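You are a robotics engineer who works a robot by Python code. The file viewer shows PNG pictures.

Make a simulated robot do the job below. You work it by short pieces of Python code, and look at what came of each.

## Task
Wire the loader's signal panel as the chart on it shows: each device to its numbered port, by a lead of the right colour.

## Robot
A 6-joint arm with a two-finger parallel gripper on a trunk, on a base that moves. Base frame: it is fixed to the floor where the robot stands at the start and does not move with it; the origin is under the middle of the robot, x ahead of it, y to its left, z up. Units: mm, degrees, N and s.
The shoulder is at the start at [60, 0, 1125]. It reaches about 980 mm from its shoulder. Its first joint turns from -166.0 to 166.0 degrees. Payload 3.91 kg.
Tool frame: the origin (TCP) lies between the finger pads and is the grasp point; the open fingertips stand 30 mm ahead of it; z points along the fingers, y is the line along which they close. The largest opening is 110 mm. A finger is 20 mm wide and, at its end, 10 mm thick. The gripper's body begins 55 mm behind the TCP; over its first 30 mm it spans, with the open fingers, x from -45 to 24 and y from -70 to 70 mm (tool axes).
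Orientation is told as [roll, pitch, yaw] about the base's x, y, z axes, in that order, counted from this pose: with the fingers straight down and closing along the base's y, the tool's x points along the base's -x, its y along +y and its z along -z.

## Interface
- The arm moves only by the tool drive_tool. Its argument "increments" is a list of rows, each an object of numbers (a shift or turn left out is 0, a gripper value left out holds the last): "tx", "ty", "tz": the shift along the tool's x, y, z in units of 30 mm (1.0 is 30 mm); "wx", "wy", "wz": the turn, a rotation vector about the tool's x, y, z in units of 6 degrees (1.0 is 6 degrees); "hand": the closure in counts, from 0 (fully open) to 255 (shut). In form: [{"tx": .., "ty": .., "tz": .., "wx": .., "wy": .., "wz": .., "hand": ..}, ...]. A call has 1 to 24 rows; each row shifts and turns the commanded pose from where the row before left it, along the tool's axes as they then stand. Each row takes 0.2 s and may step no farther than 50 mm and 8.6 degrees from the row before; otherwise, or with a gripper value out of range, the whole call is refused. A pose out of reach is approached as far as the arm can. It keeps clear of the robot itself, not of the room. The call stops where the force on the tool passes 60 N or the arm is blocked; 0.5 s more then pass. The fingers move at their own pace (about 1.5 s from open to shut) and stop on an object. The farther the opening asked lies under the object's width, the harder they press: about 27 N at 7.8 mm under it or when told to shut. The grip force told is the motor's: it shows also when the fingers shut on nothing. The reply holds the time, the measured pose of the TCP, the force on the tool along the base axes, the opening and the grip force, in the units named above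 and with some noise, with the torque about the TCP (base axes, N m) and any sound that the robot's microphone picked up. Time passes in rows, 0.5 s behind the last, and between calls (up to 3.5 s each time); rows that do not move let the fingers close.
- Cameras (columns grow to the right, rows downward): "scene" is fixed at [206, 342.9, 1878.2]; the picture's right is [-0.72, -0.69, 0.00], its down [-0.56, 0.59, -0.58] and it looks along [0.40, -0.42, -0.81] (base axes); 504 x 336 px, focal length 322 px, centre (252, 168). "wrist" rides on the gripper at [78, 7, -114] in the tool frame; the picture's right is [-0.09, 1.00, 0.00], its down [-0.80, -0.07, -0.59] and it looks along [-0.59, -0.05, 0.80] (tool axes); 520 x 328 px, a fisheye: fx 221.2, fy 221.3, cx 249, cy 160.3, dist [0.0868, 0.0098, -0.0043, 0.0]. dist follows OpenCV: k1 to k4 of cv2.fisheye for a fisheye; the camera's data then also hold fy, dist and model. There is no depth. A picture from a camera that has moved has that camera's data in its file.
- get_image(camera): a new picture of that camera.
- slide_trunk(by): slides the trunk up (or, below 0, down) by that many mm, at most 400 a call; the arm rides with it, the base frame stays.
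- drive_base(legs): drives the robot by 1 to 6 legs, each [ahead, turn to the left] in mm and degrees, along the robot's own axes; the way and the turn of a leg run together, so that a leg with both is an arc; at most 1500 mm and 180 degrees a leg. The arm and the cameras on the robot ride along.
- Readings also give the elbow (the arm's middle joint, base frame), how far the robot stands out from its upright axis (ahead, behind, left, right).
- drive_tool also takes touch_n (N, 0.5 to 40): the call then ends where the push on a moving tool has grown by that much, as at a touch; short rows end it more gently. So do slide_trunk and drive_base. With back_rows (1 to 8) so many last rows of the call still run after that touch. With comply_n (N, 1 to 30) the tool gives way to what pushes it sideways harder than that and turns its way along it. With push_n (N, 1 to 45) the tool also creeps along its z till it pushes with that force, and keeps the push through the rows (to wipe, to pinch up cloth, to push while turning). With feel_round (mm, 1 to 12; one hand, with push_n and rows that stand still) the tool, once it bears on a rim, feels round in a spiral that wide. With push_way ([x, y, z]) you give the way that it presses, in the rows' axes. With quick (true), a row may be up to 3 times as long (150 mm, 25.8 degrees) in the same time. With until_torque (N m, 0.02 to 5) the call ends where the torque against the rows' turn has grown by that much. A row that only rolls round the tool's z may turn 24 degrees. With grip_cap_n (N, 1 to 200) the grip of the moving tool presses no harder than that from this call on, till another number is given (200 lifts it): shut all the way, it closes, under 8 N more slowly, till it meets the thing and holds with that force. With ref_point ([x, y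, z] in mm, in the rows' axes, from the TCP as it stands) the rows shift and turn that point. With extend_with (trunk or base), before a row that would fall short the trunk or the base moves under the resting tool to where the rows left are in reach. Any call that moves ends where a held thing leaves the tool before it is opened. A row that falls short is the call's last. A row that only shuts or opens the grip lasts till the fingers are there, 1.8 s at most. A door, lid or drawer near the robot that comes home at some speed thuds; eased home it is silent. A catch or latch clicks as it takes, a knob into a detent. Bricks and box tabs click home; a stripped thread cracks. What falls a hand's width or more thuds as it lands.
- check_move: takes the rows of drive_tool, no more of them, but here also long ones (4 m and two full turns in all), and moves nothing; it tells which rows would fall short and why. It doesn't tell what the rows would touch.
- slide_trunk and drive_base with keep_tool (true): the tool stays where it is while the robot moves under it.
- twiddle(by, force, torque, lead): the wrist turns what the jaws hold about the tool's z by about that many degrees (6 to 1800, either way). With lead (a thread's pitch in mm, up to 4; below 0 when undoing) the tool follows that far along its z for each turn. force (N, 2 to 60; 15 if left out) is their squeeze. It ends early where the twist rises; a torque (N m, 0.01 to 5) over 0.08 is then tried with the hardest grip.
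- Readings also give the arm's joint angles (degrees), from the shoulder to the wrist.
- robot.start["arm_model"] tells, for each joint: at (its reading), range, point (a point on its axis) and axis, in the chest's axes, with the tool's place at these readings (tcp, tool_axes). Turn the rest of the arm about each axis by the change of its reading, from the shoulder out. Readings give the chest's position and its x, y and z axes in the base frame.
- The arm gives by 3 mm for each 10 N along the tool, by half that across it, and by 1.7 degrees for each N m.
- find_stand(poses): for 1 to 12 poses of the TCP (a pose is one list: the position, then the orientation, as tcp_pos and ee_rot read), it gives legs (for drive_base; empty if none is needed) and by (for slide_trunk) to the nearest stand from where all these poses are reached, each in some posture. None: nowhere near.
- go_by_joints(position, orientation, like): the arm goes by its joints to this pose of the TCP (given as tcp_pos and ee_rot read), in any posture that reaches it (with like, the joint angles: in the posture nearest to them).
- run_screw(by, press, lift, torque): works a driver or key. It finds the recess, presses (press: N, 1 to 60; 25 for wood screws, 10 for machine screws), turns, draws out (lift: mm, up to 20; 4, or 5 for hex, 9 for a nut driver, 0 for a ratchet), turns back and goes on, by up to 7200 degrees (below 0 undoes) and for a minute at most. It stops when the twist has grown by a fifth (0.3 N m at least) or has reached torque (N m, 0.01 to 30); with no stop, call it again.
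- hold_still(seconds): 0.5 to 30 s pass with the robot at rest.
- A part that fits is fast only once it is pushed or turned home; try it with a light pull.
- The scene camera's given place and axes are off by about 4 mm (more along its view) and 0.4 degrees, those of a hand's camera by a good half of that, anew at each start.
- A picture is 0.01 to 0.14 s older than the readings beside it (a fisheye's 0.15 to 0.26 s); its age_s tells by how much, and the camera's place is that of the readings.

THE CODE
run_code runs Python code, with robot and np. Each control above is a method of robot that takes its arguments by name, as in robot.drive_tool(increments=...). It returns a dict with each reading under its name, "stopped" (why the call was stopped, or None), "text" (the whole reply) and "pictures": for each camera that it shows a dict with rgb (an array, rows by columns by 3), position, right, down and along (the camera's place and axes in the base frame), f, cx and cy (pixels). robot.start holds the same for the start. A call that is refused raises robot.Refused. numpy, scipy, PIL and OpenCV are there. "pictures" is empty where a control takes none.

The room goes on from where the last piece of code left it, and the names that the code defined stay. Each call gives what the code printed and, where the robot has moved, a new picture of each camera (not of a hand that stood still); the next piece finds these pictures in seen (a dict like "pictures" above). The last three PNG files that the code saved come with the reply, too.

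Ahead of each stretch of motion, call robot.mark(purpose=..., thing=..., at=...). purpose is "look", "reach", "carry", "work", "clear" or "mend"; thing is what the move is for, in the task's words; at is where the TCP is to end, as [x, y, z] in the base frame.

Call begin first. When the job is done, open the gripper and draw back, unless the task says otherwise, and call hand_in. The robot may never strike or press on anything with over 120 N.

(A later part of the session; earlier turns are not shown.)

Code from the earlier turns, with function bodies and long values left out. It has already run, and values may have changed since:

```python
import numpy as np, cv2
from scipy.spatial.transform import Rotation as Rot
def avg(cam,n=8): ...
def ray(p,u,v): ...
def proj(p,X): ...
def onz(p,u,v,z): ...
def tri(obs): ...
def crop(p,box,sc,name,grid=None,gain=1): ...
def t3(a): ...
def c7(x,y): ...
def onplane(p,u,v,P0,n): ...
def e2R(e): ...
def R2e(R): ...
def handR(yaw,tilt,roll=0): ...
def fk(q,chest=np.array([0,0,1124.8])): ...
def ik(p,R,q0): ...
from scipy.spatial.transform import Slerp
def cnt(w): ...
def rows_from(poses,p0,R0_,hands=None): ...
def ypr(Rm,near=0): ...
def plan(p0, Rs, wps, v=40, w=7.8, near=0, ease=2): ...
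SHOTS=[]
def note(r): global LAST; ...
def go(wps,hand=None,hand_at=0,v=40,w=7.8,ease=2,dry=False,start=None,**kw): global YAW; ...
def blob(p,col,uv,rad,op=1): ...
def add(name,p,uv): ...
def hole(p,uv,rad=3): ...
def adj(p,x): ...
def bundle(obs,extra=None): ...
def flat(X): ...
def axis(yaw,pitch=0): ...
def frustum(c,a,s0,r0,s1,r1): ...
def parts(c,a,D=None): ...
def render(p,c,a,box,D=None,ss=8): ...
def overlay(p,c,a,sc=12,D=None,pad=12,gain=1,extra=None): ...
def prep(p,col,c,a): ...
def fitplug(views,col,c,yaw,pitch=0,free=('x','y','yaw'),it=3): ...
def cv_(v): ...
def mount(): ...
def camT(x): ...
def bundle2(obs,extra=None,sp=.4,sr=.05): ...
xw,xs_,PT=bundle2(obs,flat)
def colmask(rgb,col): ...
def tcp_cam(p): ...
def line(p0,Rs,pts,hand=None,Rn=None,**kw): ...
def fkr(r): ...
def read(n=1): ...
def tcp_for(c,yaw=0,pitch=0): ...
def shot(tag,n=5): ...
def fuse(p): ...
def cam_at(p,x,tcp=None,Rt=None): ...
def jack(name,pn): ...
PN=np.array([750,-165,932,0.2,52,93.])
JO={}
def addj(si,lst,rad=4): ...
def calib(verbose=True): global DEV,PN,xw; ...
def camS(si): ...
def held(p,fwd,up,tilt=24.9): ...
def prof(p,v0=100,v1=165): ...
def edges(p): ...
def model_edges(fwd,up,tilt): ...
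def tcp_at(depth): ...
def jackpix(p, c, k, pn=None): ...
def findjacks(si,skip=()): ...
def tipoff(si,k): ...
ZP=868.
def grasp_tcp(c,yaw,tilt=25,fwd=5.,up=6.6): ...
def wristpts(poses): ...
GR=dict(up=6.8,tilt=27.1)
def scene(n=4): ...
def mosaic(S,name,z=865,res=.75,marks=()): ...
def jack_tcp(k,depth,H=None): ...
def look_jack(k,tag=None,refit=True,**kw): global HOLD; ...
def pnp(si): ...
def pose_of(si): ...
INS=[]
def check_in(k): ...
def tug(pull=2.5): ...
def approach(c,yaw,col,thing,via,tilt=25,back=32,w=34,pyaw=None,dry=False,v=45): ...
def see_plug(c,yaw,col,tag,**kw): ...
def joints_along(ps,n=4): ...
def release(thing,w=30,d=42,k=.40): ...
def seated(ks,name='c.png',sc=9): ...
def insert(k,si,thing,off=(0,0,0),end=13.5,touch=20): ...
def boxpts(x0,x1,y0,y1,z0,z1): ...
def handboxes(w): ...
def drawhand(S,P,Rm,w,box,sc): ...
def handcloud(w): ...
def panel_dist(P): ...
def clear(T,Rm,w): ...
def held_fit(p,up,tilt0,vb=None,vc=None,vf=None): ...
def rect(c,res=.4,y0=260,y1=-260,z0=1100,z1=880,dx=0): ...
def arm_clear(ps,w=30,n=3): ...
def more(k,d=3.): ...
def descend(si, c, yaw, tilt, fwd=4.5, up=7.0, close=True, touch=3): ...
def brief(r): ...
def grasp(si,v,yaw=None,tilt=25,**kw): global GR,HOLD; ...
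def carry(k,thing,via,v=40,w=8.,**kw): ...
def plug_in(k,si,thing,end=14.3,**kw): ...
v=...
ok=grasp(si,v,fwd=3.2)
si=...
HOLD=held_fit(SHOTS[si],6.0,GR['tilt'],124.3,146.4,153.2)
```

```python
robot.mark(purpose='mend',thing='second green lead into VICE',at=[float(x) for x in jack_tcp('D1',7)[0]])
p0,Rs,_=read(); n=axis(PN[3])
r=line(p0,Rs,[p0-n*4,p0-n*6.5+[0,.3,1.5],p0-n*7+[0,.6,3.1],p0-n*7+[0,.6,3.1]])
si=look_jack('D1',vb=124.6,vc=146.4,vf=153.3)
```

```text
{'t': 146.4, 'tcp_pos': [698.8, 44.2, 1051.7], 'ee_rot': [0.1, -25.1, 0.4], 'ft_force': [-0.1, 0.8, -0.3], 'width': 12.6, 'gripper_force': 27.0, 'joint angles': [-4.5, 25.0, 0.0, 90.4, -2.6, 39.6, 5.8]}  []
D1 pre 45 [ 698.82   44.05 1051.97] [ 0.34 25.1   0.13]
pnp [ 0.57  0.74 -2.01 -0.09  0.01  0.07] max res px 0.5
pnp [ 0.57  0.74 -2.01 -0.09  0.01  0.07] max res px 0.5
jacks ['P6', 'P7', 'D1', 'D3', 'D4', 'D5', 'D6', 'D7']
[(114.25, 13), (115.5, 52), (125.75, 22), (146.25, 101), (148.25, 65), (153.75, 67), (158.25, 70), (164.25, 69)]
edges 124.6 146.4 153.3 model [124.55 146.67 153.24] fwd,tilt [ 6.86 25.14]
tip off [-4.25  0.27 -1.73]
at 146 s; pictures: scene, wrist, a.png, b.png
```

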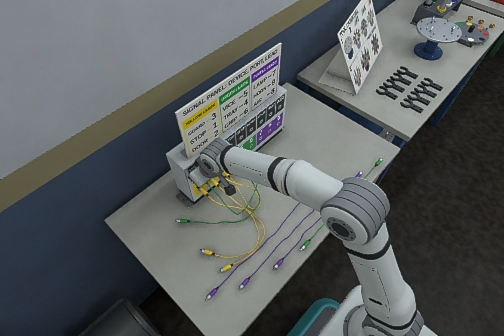

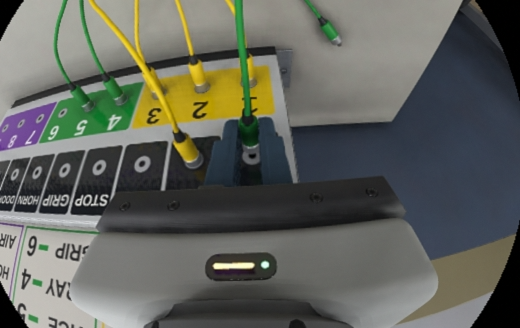

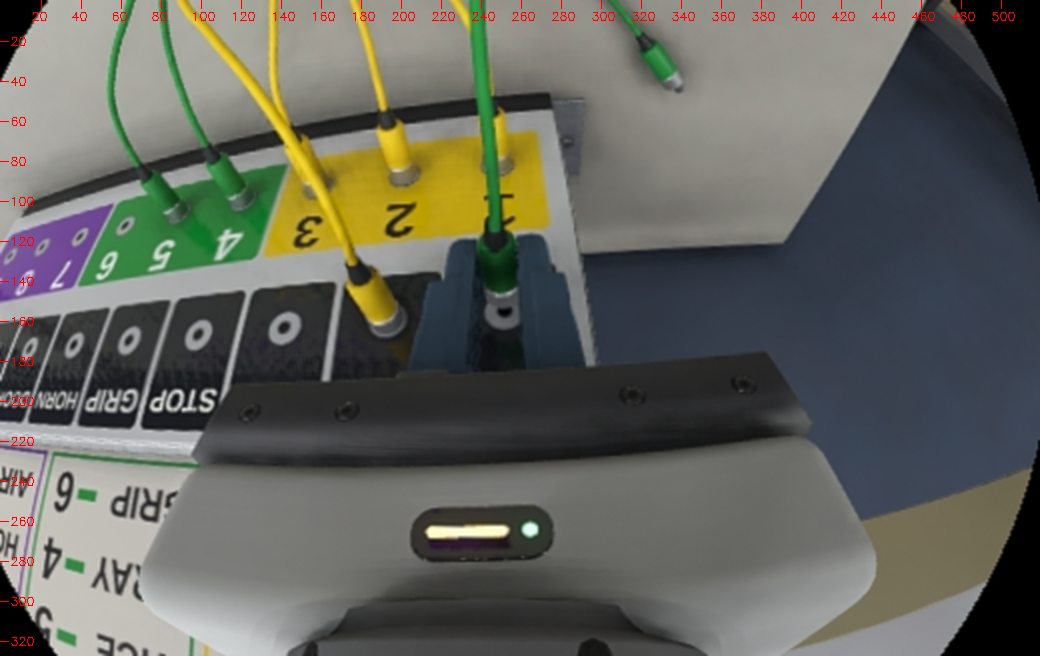

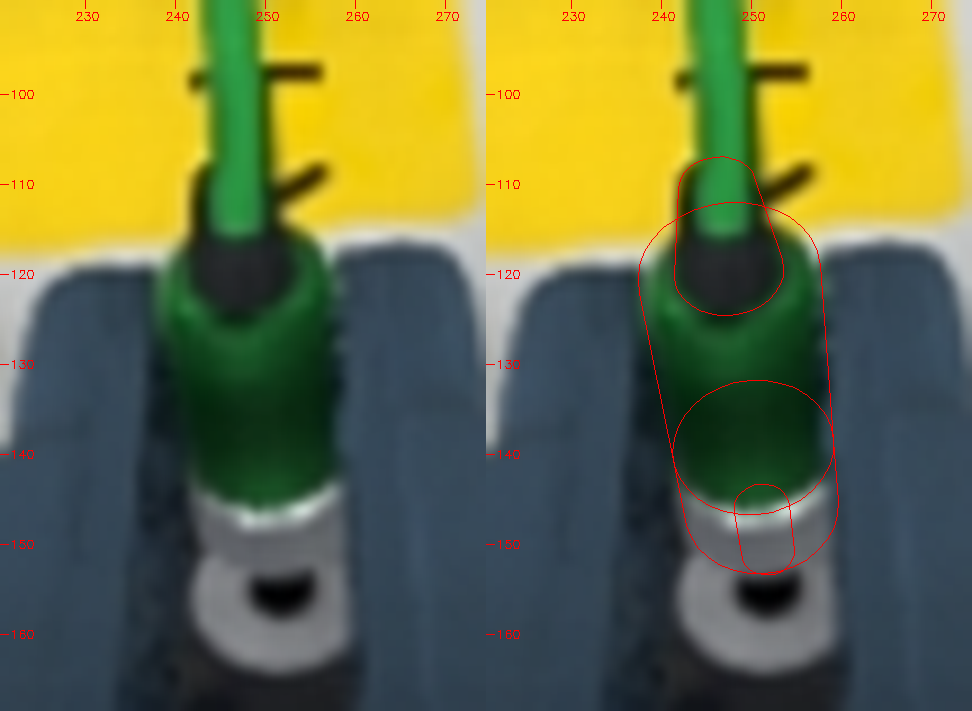

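```python
_plan=plan
def plan(p0,Rs,wps,v=40,w=7.8,near=0,ease=2):
    ps=_plan(p0,Rs,wps,v,w,near,ease)
    (pa,Ra),(pb,Rb)=(ps[-2] if len(ps)>1 else (p0,Rs)),ps[-1]; sl=Slerp([0,1],Rot.from_matrix([Ra,Rb]))
    return ps[:-1]+[(pa+(pb-pa)*s,sl(s).as_matrix()) for s in (.78,.97,1.)]
for kk in [x for x in JO if x[0] in (35,45)]: del JO[kk]
r=note(robot.hold_still(seconds=.5))
si=look_jack('D1',vb=124.6,vc=146.4,vf=153.3)
```

```text
D1 pre 46 [ 698.8    44.03 1051.98] [ 0.34 25.11  0.13]
pnp [ 0.51  0.87 -0.52 -0.12  0.02  0.04] max res px 1.19
pnp [ 0.51  0.87 -0.52 -0.12  0.02  0.04] max res px 1.19
jacks ['P6', 'P7', 'D1', 'D3', 'D4', 'D5', 'D6', 'D7']
[(112.25, 38), (125.75, 20), (146.25, 103), (148.25, 69), (153.75, 67), (156.75, 67), (162.5, 62)]
edges 124.6 146.4 153.3 model [124.55 146.67 153.24] fwd,tilt [ 6.86 25.14]
tip off [-4.34  0.35 -0.25]
at 147 s; pictures: scene, wrist, a.png, b.png
```

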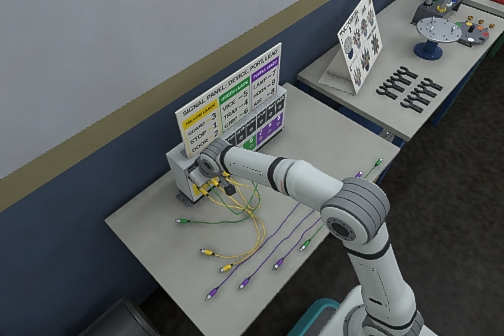

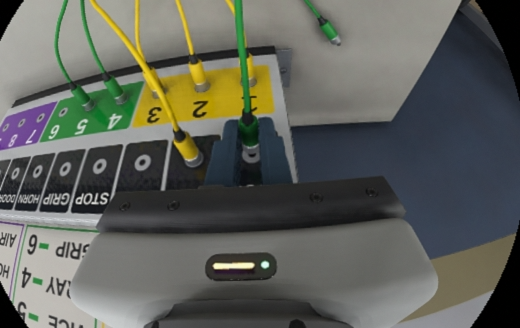

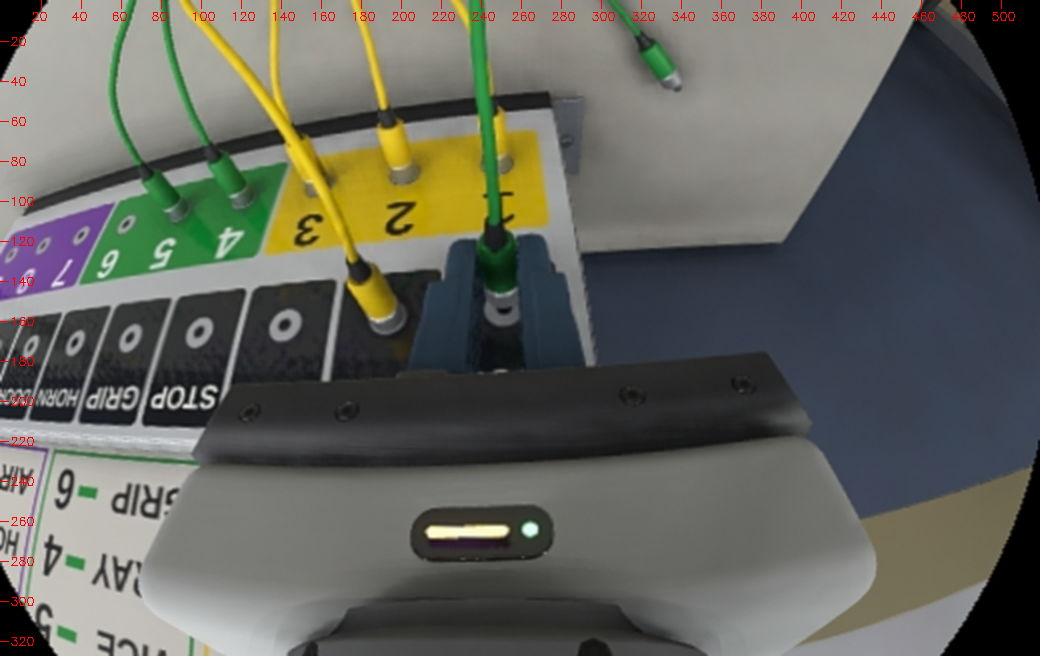

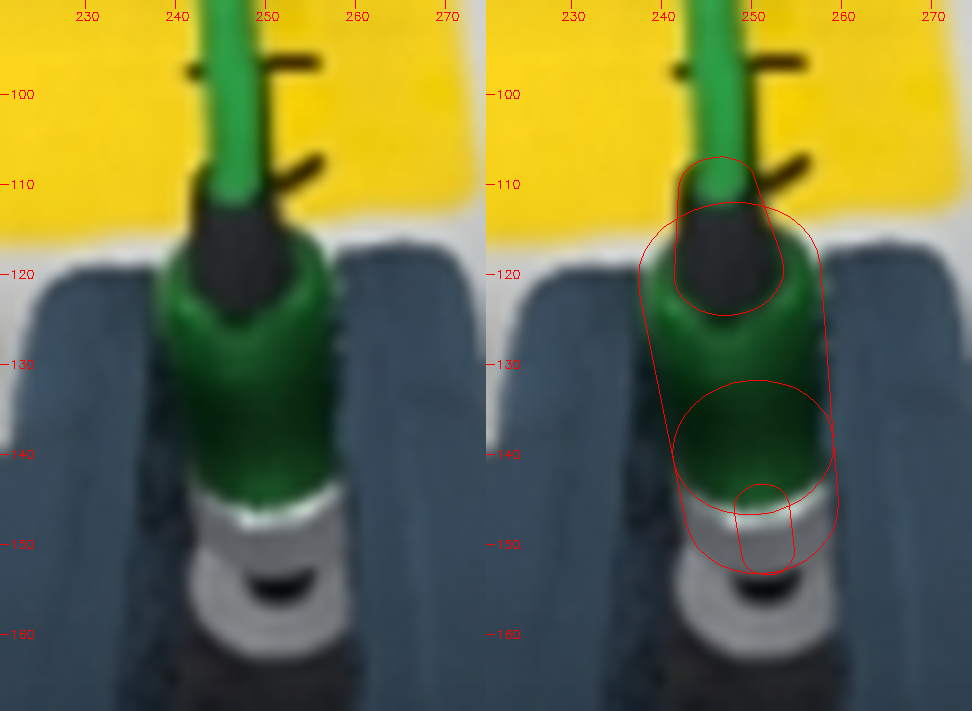

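```python
del JO[(46,'D1')]; pnp(46); print(tipoff(46,'D1'))
def insert(k,si,thing,off=(0,0,0),end=14.,touch=21):
    p0,Rs=pose_of(si); Rn=handR(PN[3],HOLD['tilt']); off=np.array(off,float); d0=tipoff(si,k)@axis(PN[3])
    at=lambda d: jack_tcp(k,d)[0]+off
    robot.mark(purpose='work',thing=thing,at=[float(x) for x in at(7)])
    if d0<-11: pts=[p0+(at(-9)-p0)*s for s in (.3,.68,1)]+[at(d) for d in [-6,-3.5,-1.5]]
    else: pts=[at(max(d0+.8,-3.5)),at(-1.5)]
    pts+=[at(d) for d in np.linspace(0,end,10)]
    r=line(p0,Rs,pts,Rn=Rn,touch_n=touch)
    snap='snap' in r['text']; INS.append((k,snap,r['stopped'],r['ft_force']))
    return snap,r
plug_in('D1',46,'second green lead into VICE',end=14)
```

```text
pnp [ 0.38  1.07 -0.15 -0.06  0.01  0.03] max res px 0.08
[-4.46  0.57  0.13]
{'t': 149.5, 'tcp_pos': [711.4, 43.1, 1052.3], 'ee_rot': [0.1, -24.5, 1.1], 'ft_force': [-12.9, 1.8, 0.4], 'width': 12.6, 'gripper_force': 27.2, 'joint angles': [-4.2, 27.3, 0.0, 86.7, -1.8, 41.7, 4.3]}  ['heard: snap']
D1 in 47 [ 711.97   43.55 1051.9 ] [ 0.95 24.41  0.09]
pnp [-0.84  0.36 -0.23 -0.01 -0.01 -0.02] max res px 0.07
tip off [ 7.18 -0.23 -0.49] [(112.25, 33), (125.25, 13), (131.75, 15), (146.25, 123), (148.25, 81), (153.5, 12), (156.5, 59)]
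snap True push 12.9
at 150 s; pictures: scene, wrist, c.png, a.png
```

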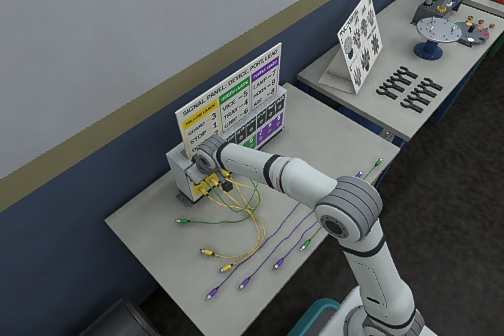

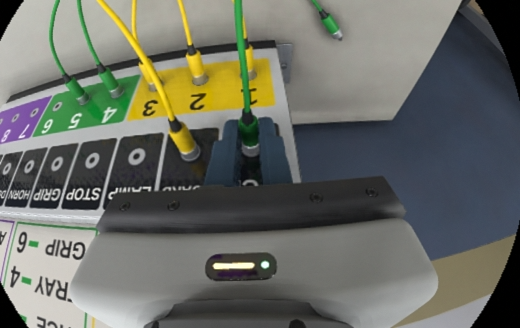

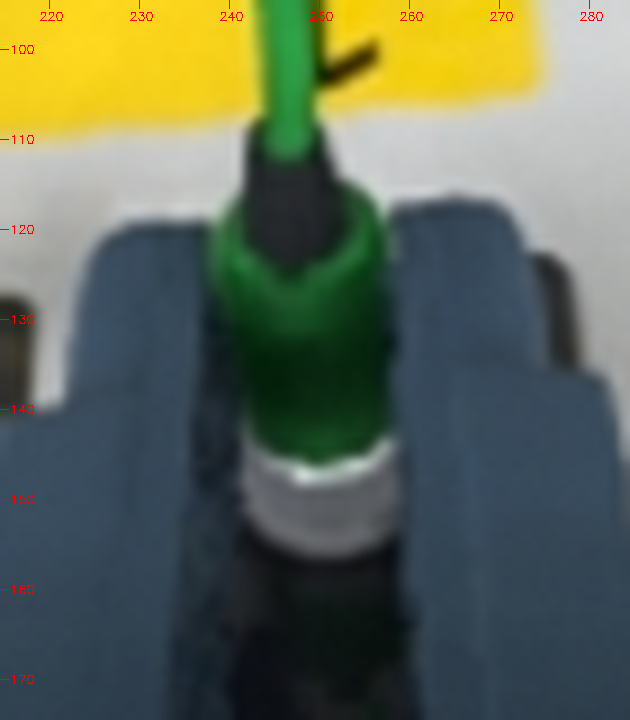

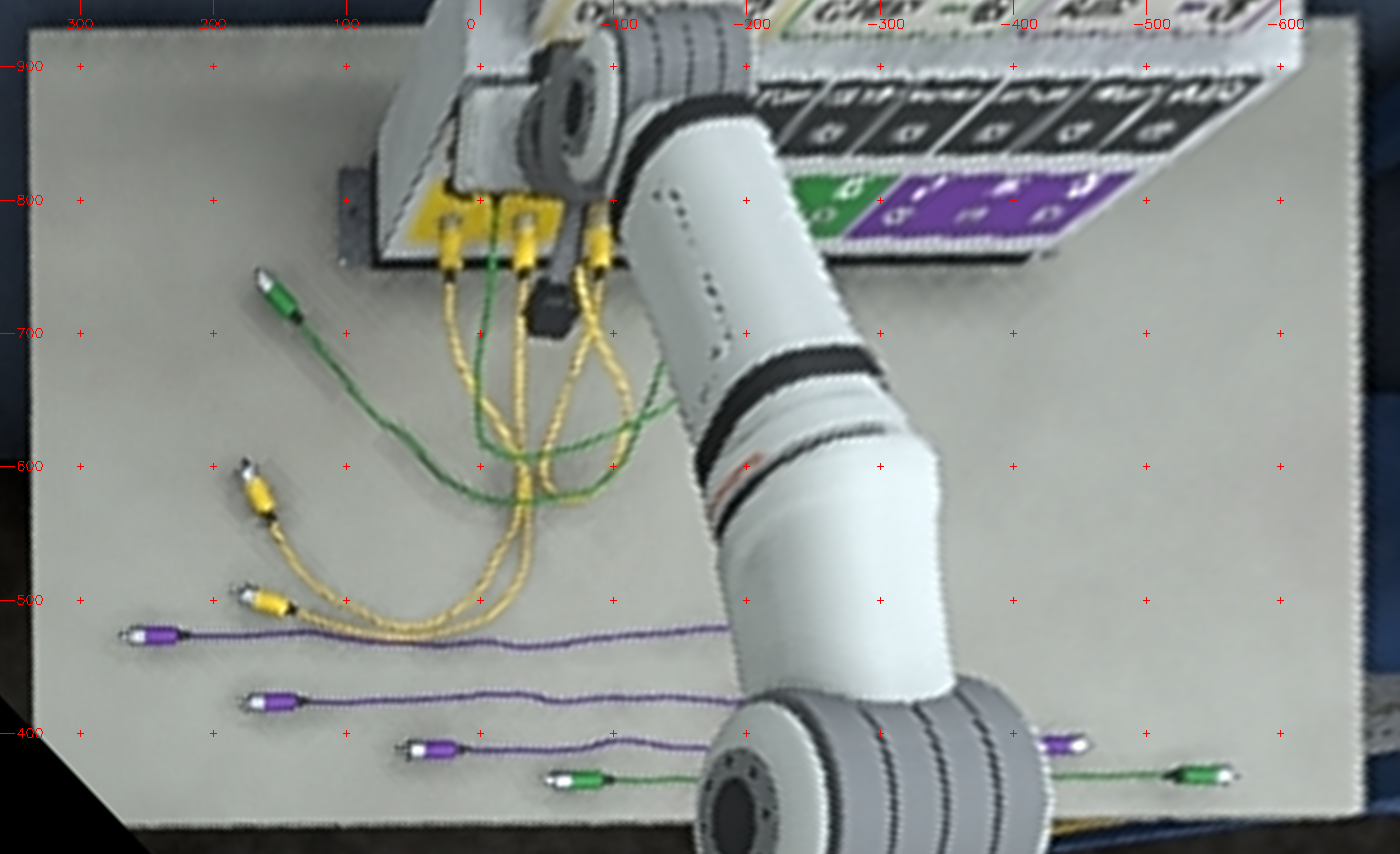

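```python
s2=more('D1',2.5)
release('green lead in VICE')
seated(['D1','D2'])
```

```text
{'t': 150.4, 'tcp_pos': [711.6, 43.3, 1052.6], 'ee_rot': [0.1, -23.9, 0.8], 'ft_force': [-20.3, -1.0, -0.5], 'width': 12.6, 'gripper_force': 27.5, 'joint angles': [-4.3, 27.6, 0.0, 86.1, -2.0, 42.5, 4.6]}  []
D1 in 48 [ 711.77   44.32 1051.01] [ 0.83 23.91  0.04]
pnp [ 1.03 -0.14  0.97  0.   -0.04  0.05] max res px 0.11
tip off [ 8.63 -0.03 -0.52] [(112.25, 39), (125.75, 20), (131.5, 12), (146.25, 127), (148.25, 81), (155.25, 51)]
{'t': 152.3, 'tcp_pos': [693.4, 43.8, 1089.7], 'ee_rot': [0.4, -24.9, 0.8], 'ft_force': [0.2, 0.1, 0.7], 'width': 30.5, 'gripper_force': 0.1, 'joint angles': [-4.4, 22.7, 0.0, 87.7, -1.6, 44.7, 4.5]}  []
seated 49 [ 693.62   44.2  1091.25] [ 0.73 24.96  0.41]
pnp [ 0.91  0.08 -2.9   0.04  0.01  0.04] max res px 0.1
at 152 s; pictures: scene, wrist, c.png
```

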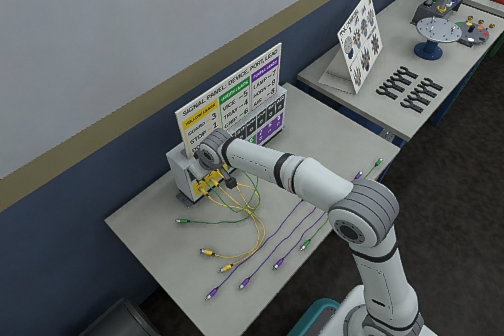

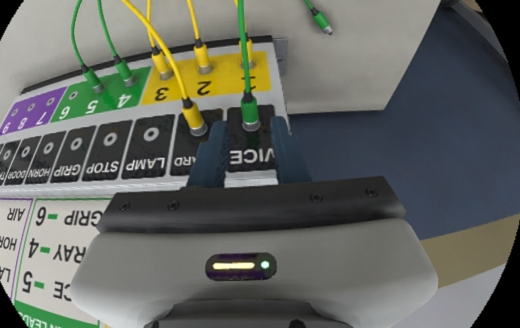

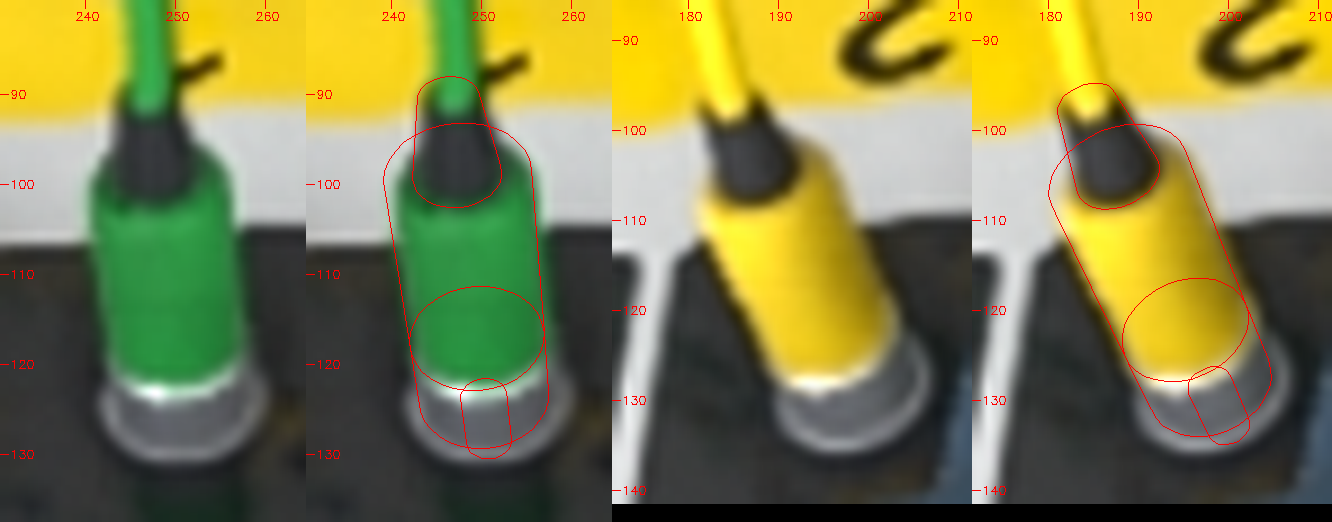

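```python
for kk in [x for x in JO if x[0]==49]: del JO[kk]
via=[([600,0,1110],(15,25)),([420,-80,1020],(65,25))]
ps=approach([363,-78,ZP],88,'g','',via,dry=True); joints_along(ps)
joints_along([(grasp_tcp([363,-78,ZP],88,25),handR(88,25))])
```

```text
16 rows every row is in reach
0 [ 681.52   38.56 1095.  ] [-3.62 20.76  0.   90.07 -0.3  44.24  1.42] 0.0
4 [ 549.26  -23.47 1102.19] [  8.54   4.04   0.   111.41  19.81  45.34 -46.39] 0.0
8 [ 442.92  -71.02 1040.16] [ 23.18   1.14   0.   125.37  31.26  53.43 -99.3 ] 0.0
12 [367.75 -98.09 934.59] [  31.5    10.63    0.    134.58   29.17   50.59 -138.85] 0.0
15 [362.24 -99.72 922.01] [  31.91   12.24    0.    135.23   28.85   49.4  -142.11] 0.0
0 [362.71 -86.2  893.01] [  29.96   15.68    0.    137.35   32.42   44.12 -144.86] 0.0
at 152 s; pictures: scene, wrist
```

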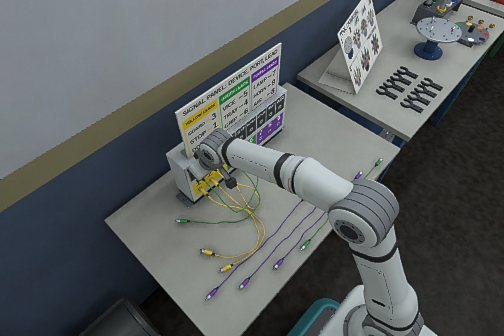

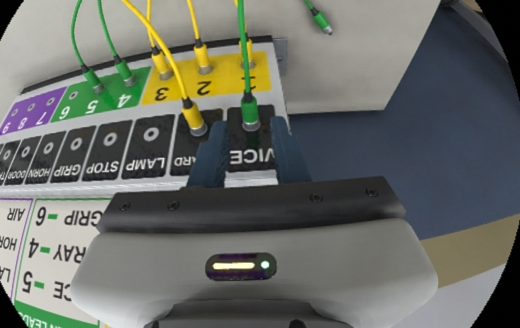

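```python
si,v=approach([363,-78,ZP],88,'g','third green lead, left plug',via,w=25,pyaw=90)
c=cam_at(SHOTS[si],xw); m=colmask(SHOTS[si]['rgb'],'p'); ys,xs=np.nonzero(m[:175]>.45)
Pp=np.array([onz(c,x,y,863) for x,y in zip(xs,ys)]); sel=Pp[(abs(Pp[:,1]-v['y'])<14)&(Pp[:,0]<410)]; print('purple cord x',sel[:,0].min(),sel[:,0].max())
```

```text
16 rows every row is in reach
{'t': 155.7, 'tcp_pos': [362.8, -100.9, 919.3], 'ee_rot': [-0.1, -24.7, 88.2], 'ft_force': [0.1, -0.7, -0.1], 'width': 24.6, 'gripper_force': 0.0, 'joint angles': [31.9, 12.2, 0.0, 135.3, 28.6, 49.0, -142.2]}  []
third green lead, left plug 50 [ 361.9  -100.86  920.69] [88.24 24.64 -0.12]
{'x': 362.17, 'y': -82.04, 'z': 868.0, 'yaw': 91.53, 'pitch': 0.0, 'L': 24.0, 'r': 7.0, 'rms': 0.2}
purple cord x 383.7282770167591 390.2630816755865
at 156 s; pictures: scene, wrist, a.png, b.png
```

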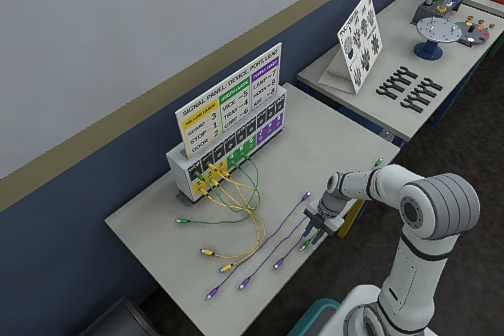

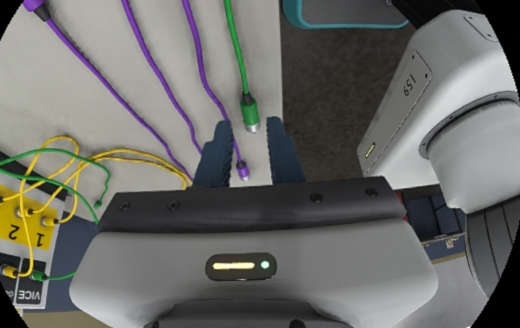

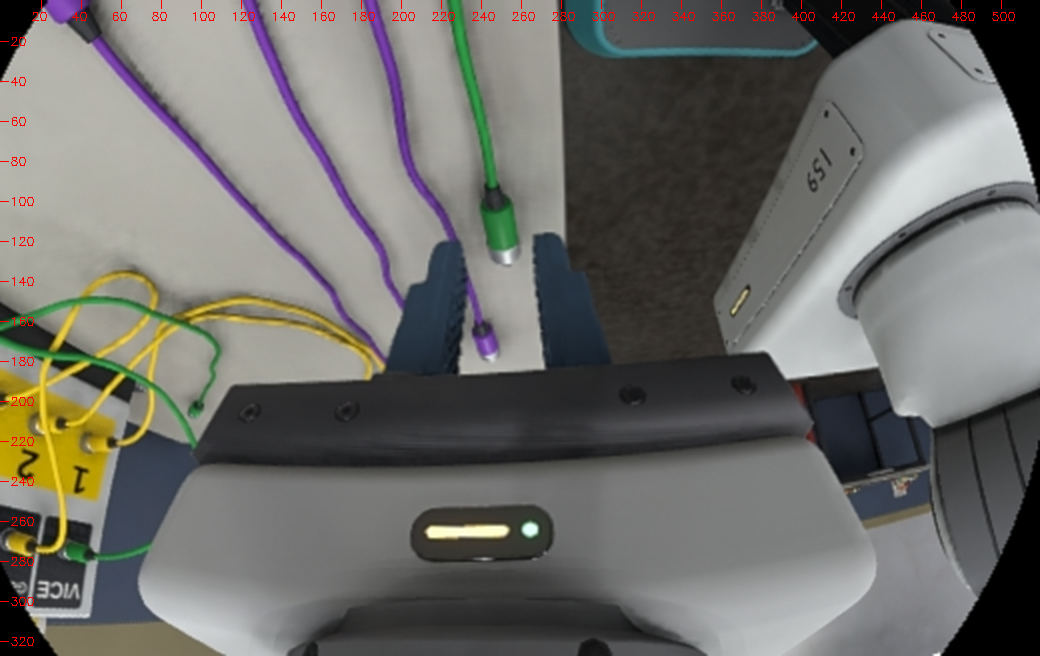

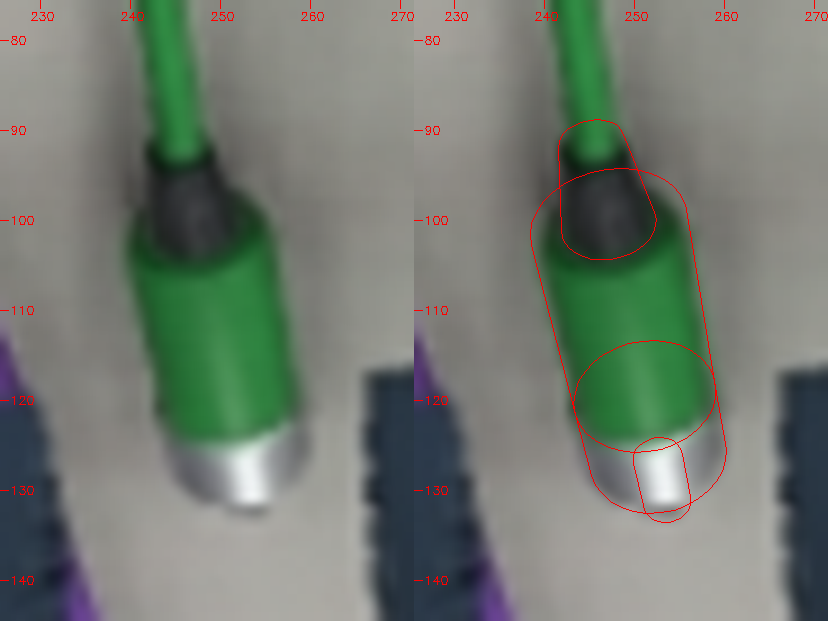

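```python
v['x']-=1.5
ok=grasp(si,v,fwd=3.2); print(ok)
if ok:
    si=carry('P6','third green lead to port 6',[([370,-110,970],(86,25)),([450,-220,1110],(55,25)),([580,-250,1070],(18,25)),([655,-220,975],(2,25))],v=40)
    mosaic(scene(),'c.png')
```

```text
{'t': 158.4, 'tcp_pos': [361.8, -90.0, 890.4], 'ee_rot': [0.0, -25.2, 91.3], 'ft_force': [0.6, -0.5, 1.0], 'width': 24.7, 'gripper_force': 0.0, 'joint angles': [30.0, 16.4, 0.0, 136.3, 30.7, 45.4, -146.6]} stopped in row 10: the force on the tool changed by as much  []
target [360.84 -88.45 892.61] at [362.2  -89.5  892.09] lowest corner 860.56
{'t': 159.4, 'tcp_pos': [362.5, -90.1, 891.2], 'ee_rot': [0.0, -25.2, 91.3], 'ft_force': [1.2, -0.6, 0.9], 'width': 12.3, 'gripper_force': 26.7, 'joint angles': [30.2, 16.4, 0.0, 136.3, 30.6, 45.5, -146.7]}  []
closed 51 [362.21 -90.08 892.26] [91.32 25.22  0.01]
[(114.5, 61), (116.5, 22), (125.5, 12), (129.75, 12), (148.0, 77), (155.0, 14)]
True
20 rows every row is in reach
min clearance 38.0
{'t': 163.9, 'tcp_pos': [687.8, -217.1, 960.0], 'ee_rot': [0.2, -25.2, 0.8], 'ft_force': [1.0, 0.2, 0.4], 'width': 12.2, 'gripper_force': 27.2, 'joint angles': [22.1, 34.4, 0.0, 90.1, 17.9, 33.4, -36.0]}  []
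P6 pre 52 [ 687.64 -217.66  960.97] [ 0.82 25.19  0.2 ]
pnp [ 0.63 -0.49 -1.45 -0.02  0.02 -0.03] max res px 0.06
pnp [ 0.63 -0.49 -1.45 -0.02  0.02 -0.03] max res px 0.06
jacks ['P7', 'P8', 'P9', 'D3']
[(112.75, 31), (125.25, 41), (127.5, 27), (143.25, 12), (146.5, 77), (149.25, 34), (154.75, 23), (158.75, 44), (163.5, 52)]
edges 125.25 146.5 154.75 model [125.18 147.6  154.31] fwd,tilt [ 7.99 23.95]
tip off [-17.43  -1.38   0.86]
at 164 s; pictures: scene, wrist, a.png, b.png, c.png
```

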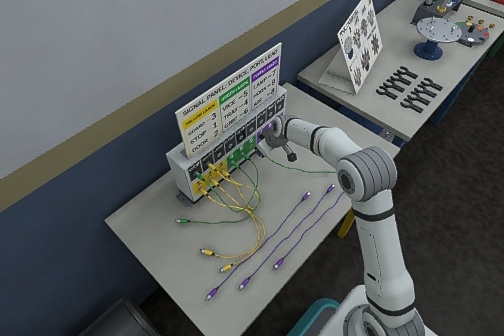

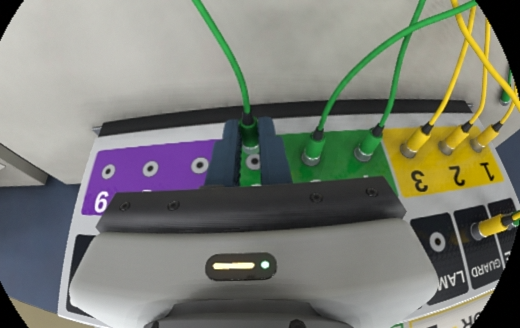

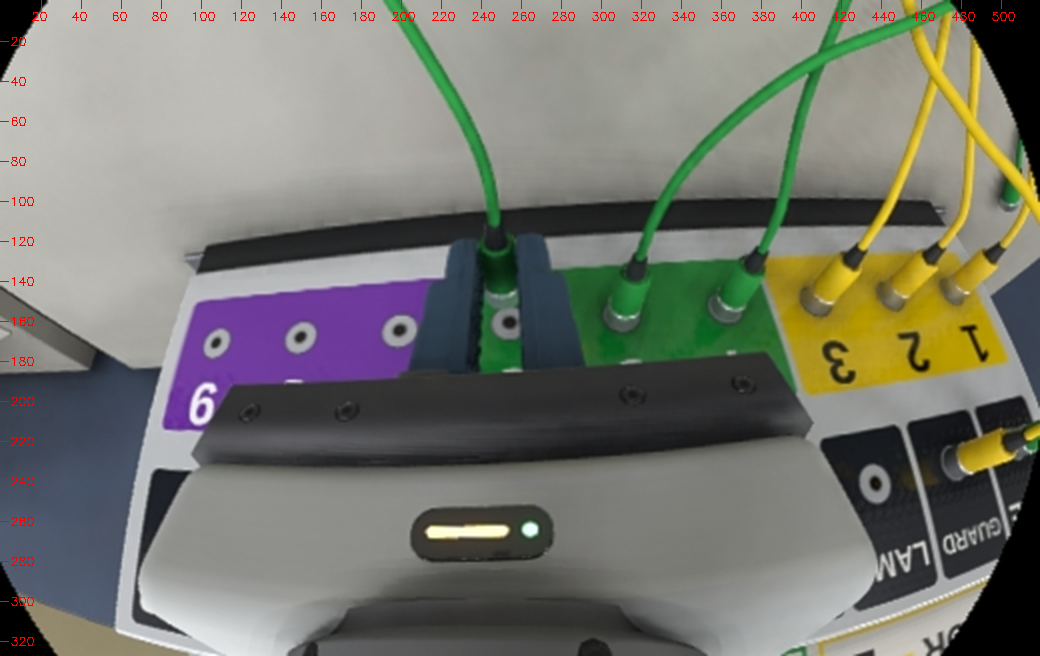

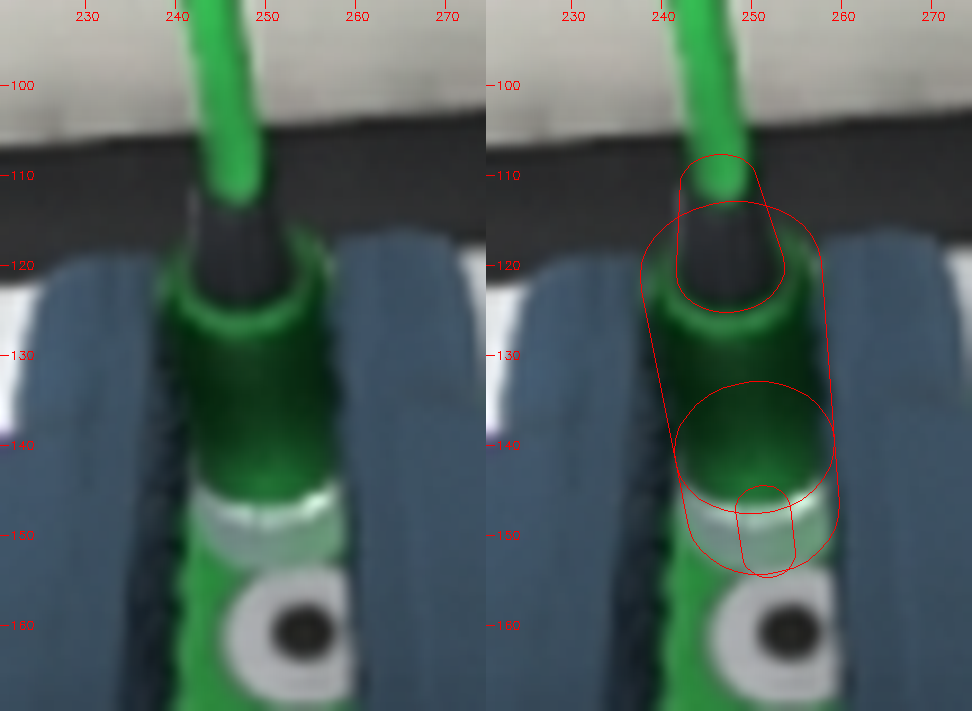

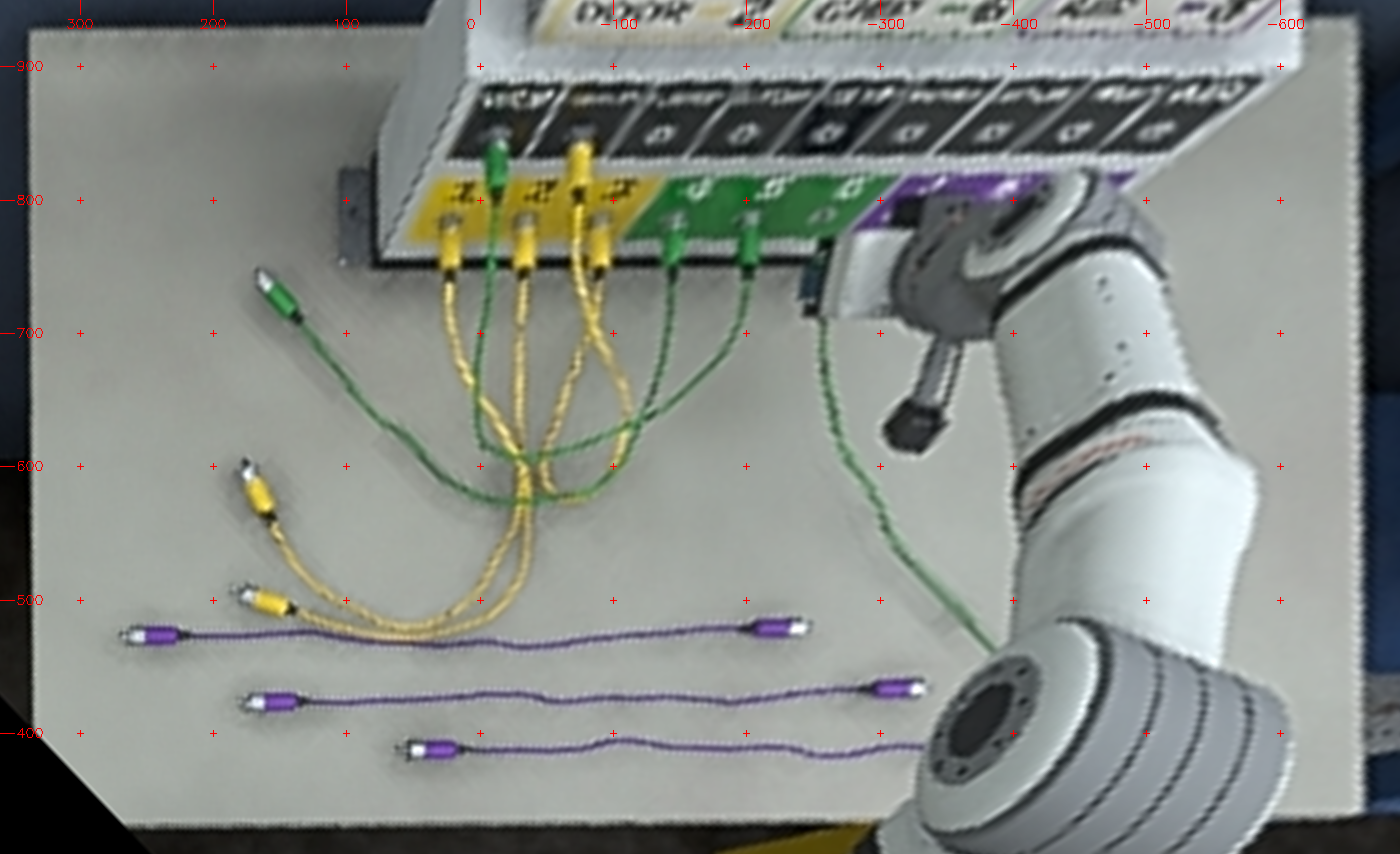

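```python
GR['up']=6.6
HOLD=held_fit(SHOTS[si],6.6,GR['tilt'],125.25,146.7,154.0); print(tipoff(si,'P6'))
plug_in('P6',si,'third green lead into port 6',end=14.5,touch=23)
```

```text
edges 125.25 146.7 154.0 model [125.18 147.27 153.82] fwd,tilt [ 6.79 25.15]
[-18.62  -1.4    0.83]
{'t': 167.3, 'tcp_pos': [713.4, -215.0, 958.7], 'ee_rot': [-0.2, -24.6, 0.5], 'ft_force': [-20.0, -3.5, 2.9], 'width': 12.8, 'gripper_force': 27.1, 'joint angles': [20.6, 37.8, 0.0, 84.2, 14.3, 35.8, -30.9]}  ['heard: snap']
P6 in 53 [ 712.61 -214.11  957.33] [ 0.39 24.57 -0.21]
pnp [ 0.82 -1.76  1.52 -0.12 -0.07 -0.06] max res px 0.3
tip off [ 6.31  0.24 -0.21] [(112.25, 40), (123.25, 12), (124.75, 43), (127.25, 28), (147.25, 84), (149.5, 74), (156.5, 29)]
snap True push 20.0
at 167 s; pictures: scene, wrist, c.png, a.png
```

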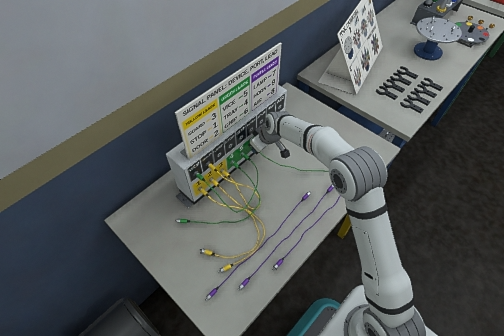

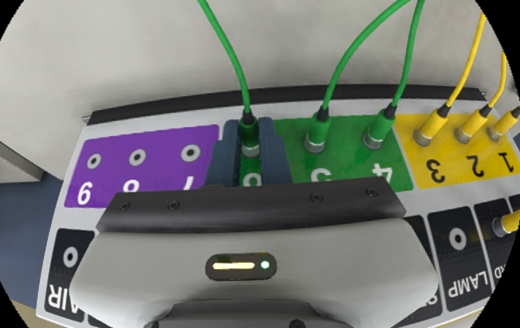

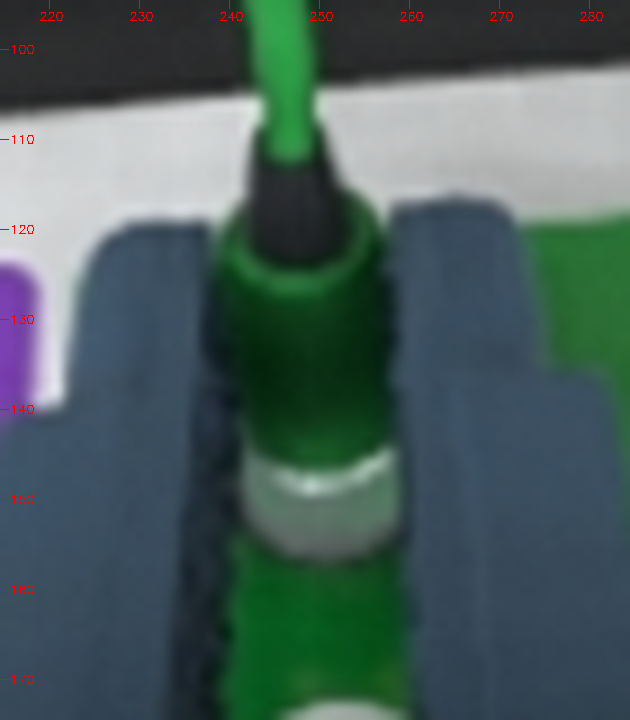

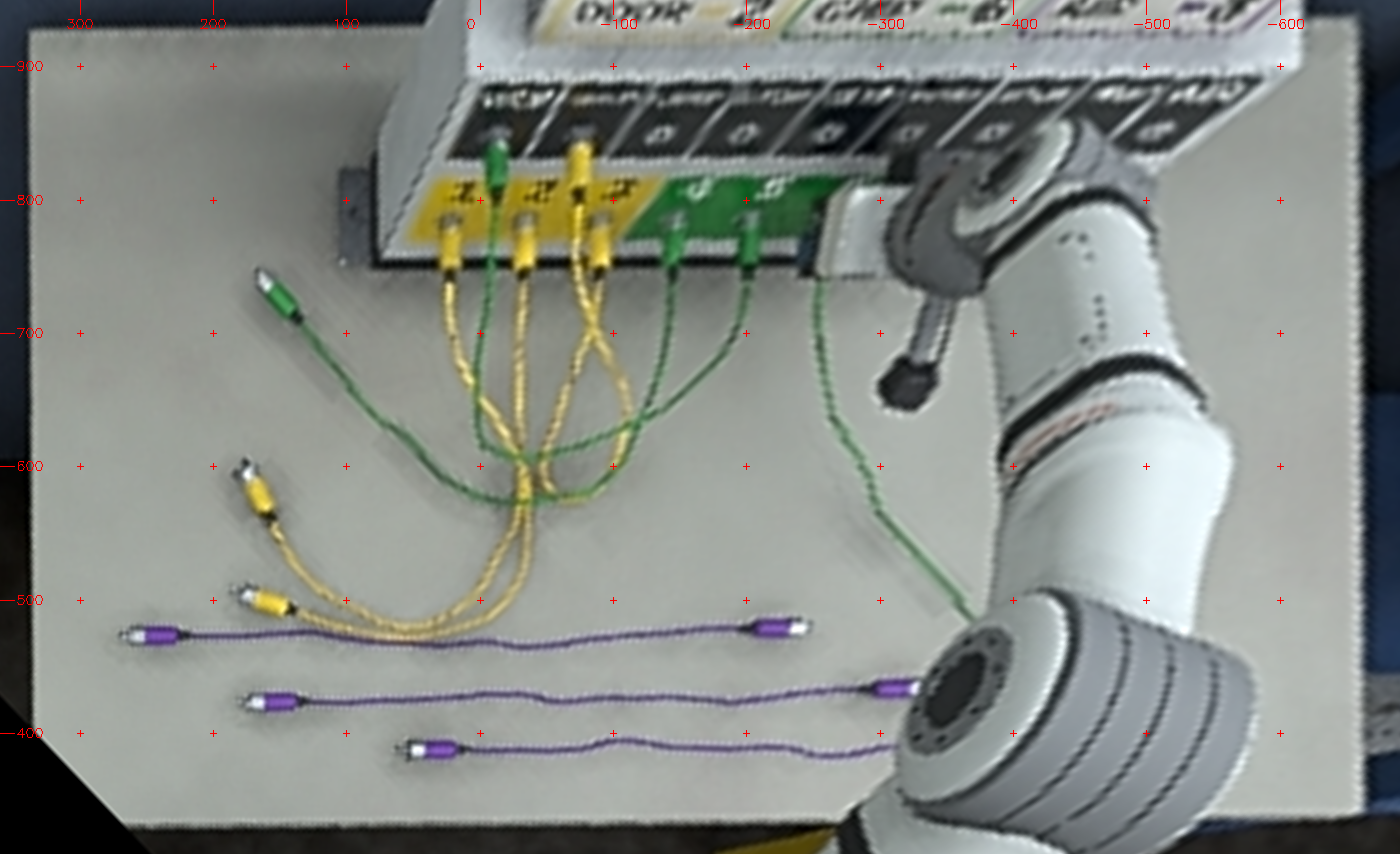

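```python
release('green lead in port 6')
seated(['P6','P5'])
Tg=grasp_tcp([412,-458,ZP],-130,25); pre=Tg-handR(-130,25)[:,2]*45
robot.mark(purpose='reach',thing='third green lead, other plug',at=[float(x) for x in Tg])
r=go([([620,-270,1015],(-28,25)),([480,-400,985],(-105,25)),(pre,(-130,25))],hand=cnt(30),v=45,w=8.4)
w=shot('g1R'); crop(w,(0,0,520,328),3,'a.png',20)
```

```text
{'t': 169.1, 'tcp_pos': [693.1, -215.5, 996.9], 'ee_rot': [-0.3, -25.6, 0.4], 'ft_force': [-0.5, 0.1, 0.6], 'width': 30.9, 'gripper_force': 0.0, 'joint angles': [21.6, 32.4, 0.0, 87.4, 15.1, 37.1, -32.1]}  []
seated 54 [ 693.19 -215.86  997.38] [ 0.39 25.64 -0.3 ]
{'t': 173.4, 'tcp_pos': [430.6, -436.6, 932.8], 'ee_rot': [-0.4, -24.9, -129.8], 'ft_force': [0.2, 0.4, -0.3], 'width': 30.9, 'gripper_force': 0.0, 'joint angles': [41.1, 34.2, 0.0, 95.2, -31.1, 54.7, 107.9]}  []
g1R 55 [ 430.15 -437.17  933.62] [-129.71   24.93   -0.43]
at 173 s; pictures: scene, wrist, c.png, a.png
```

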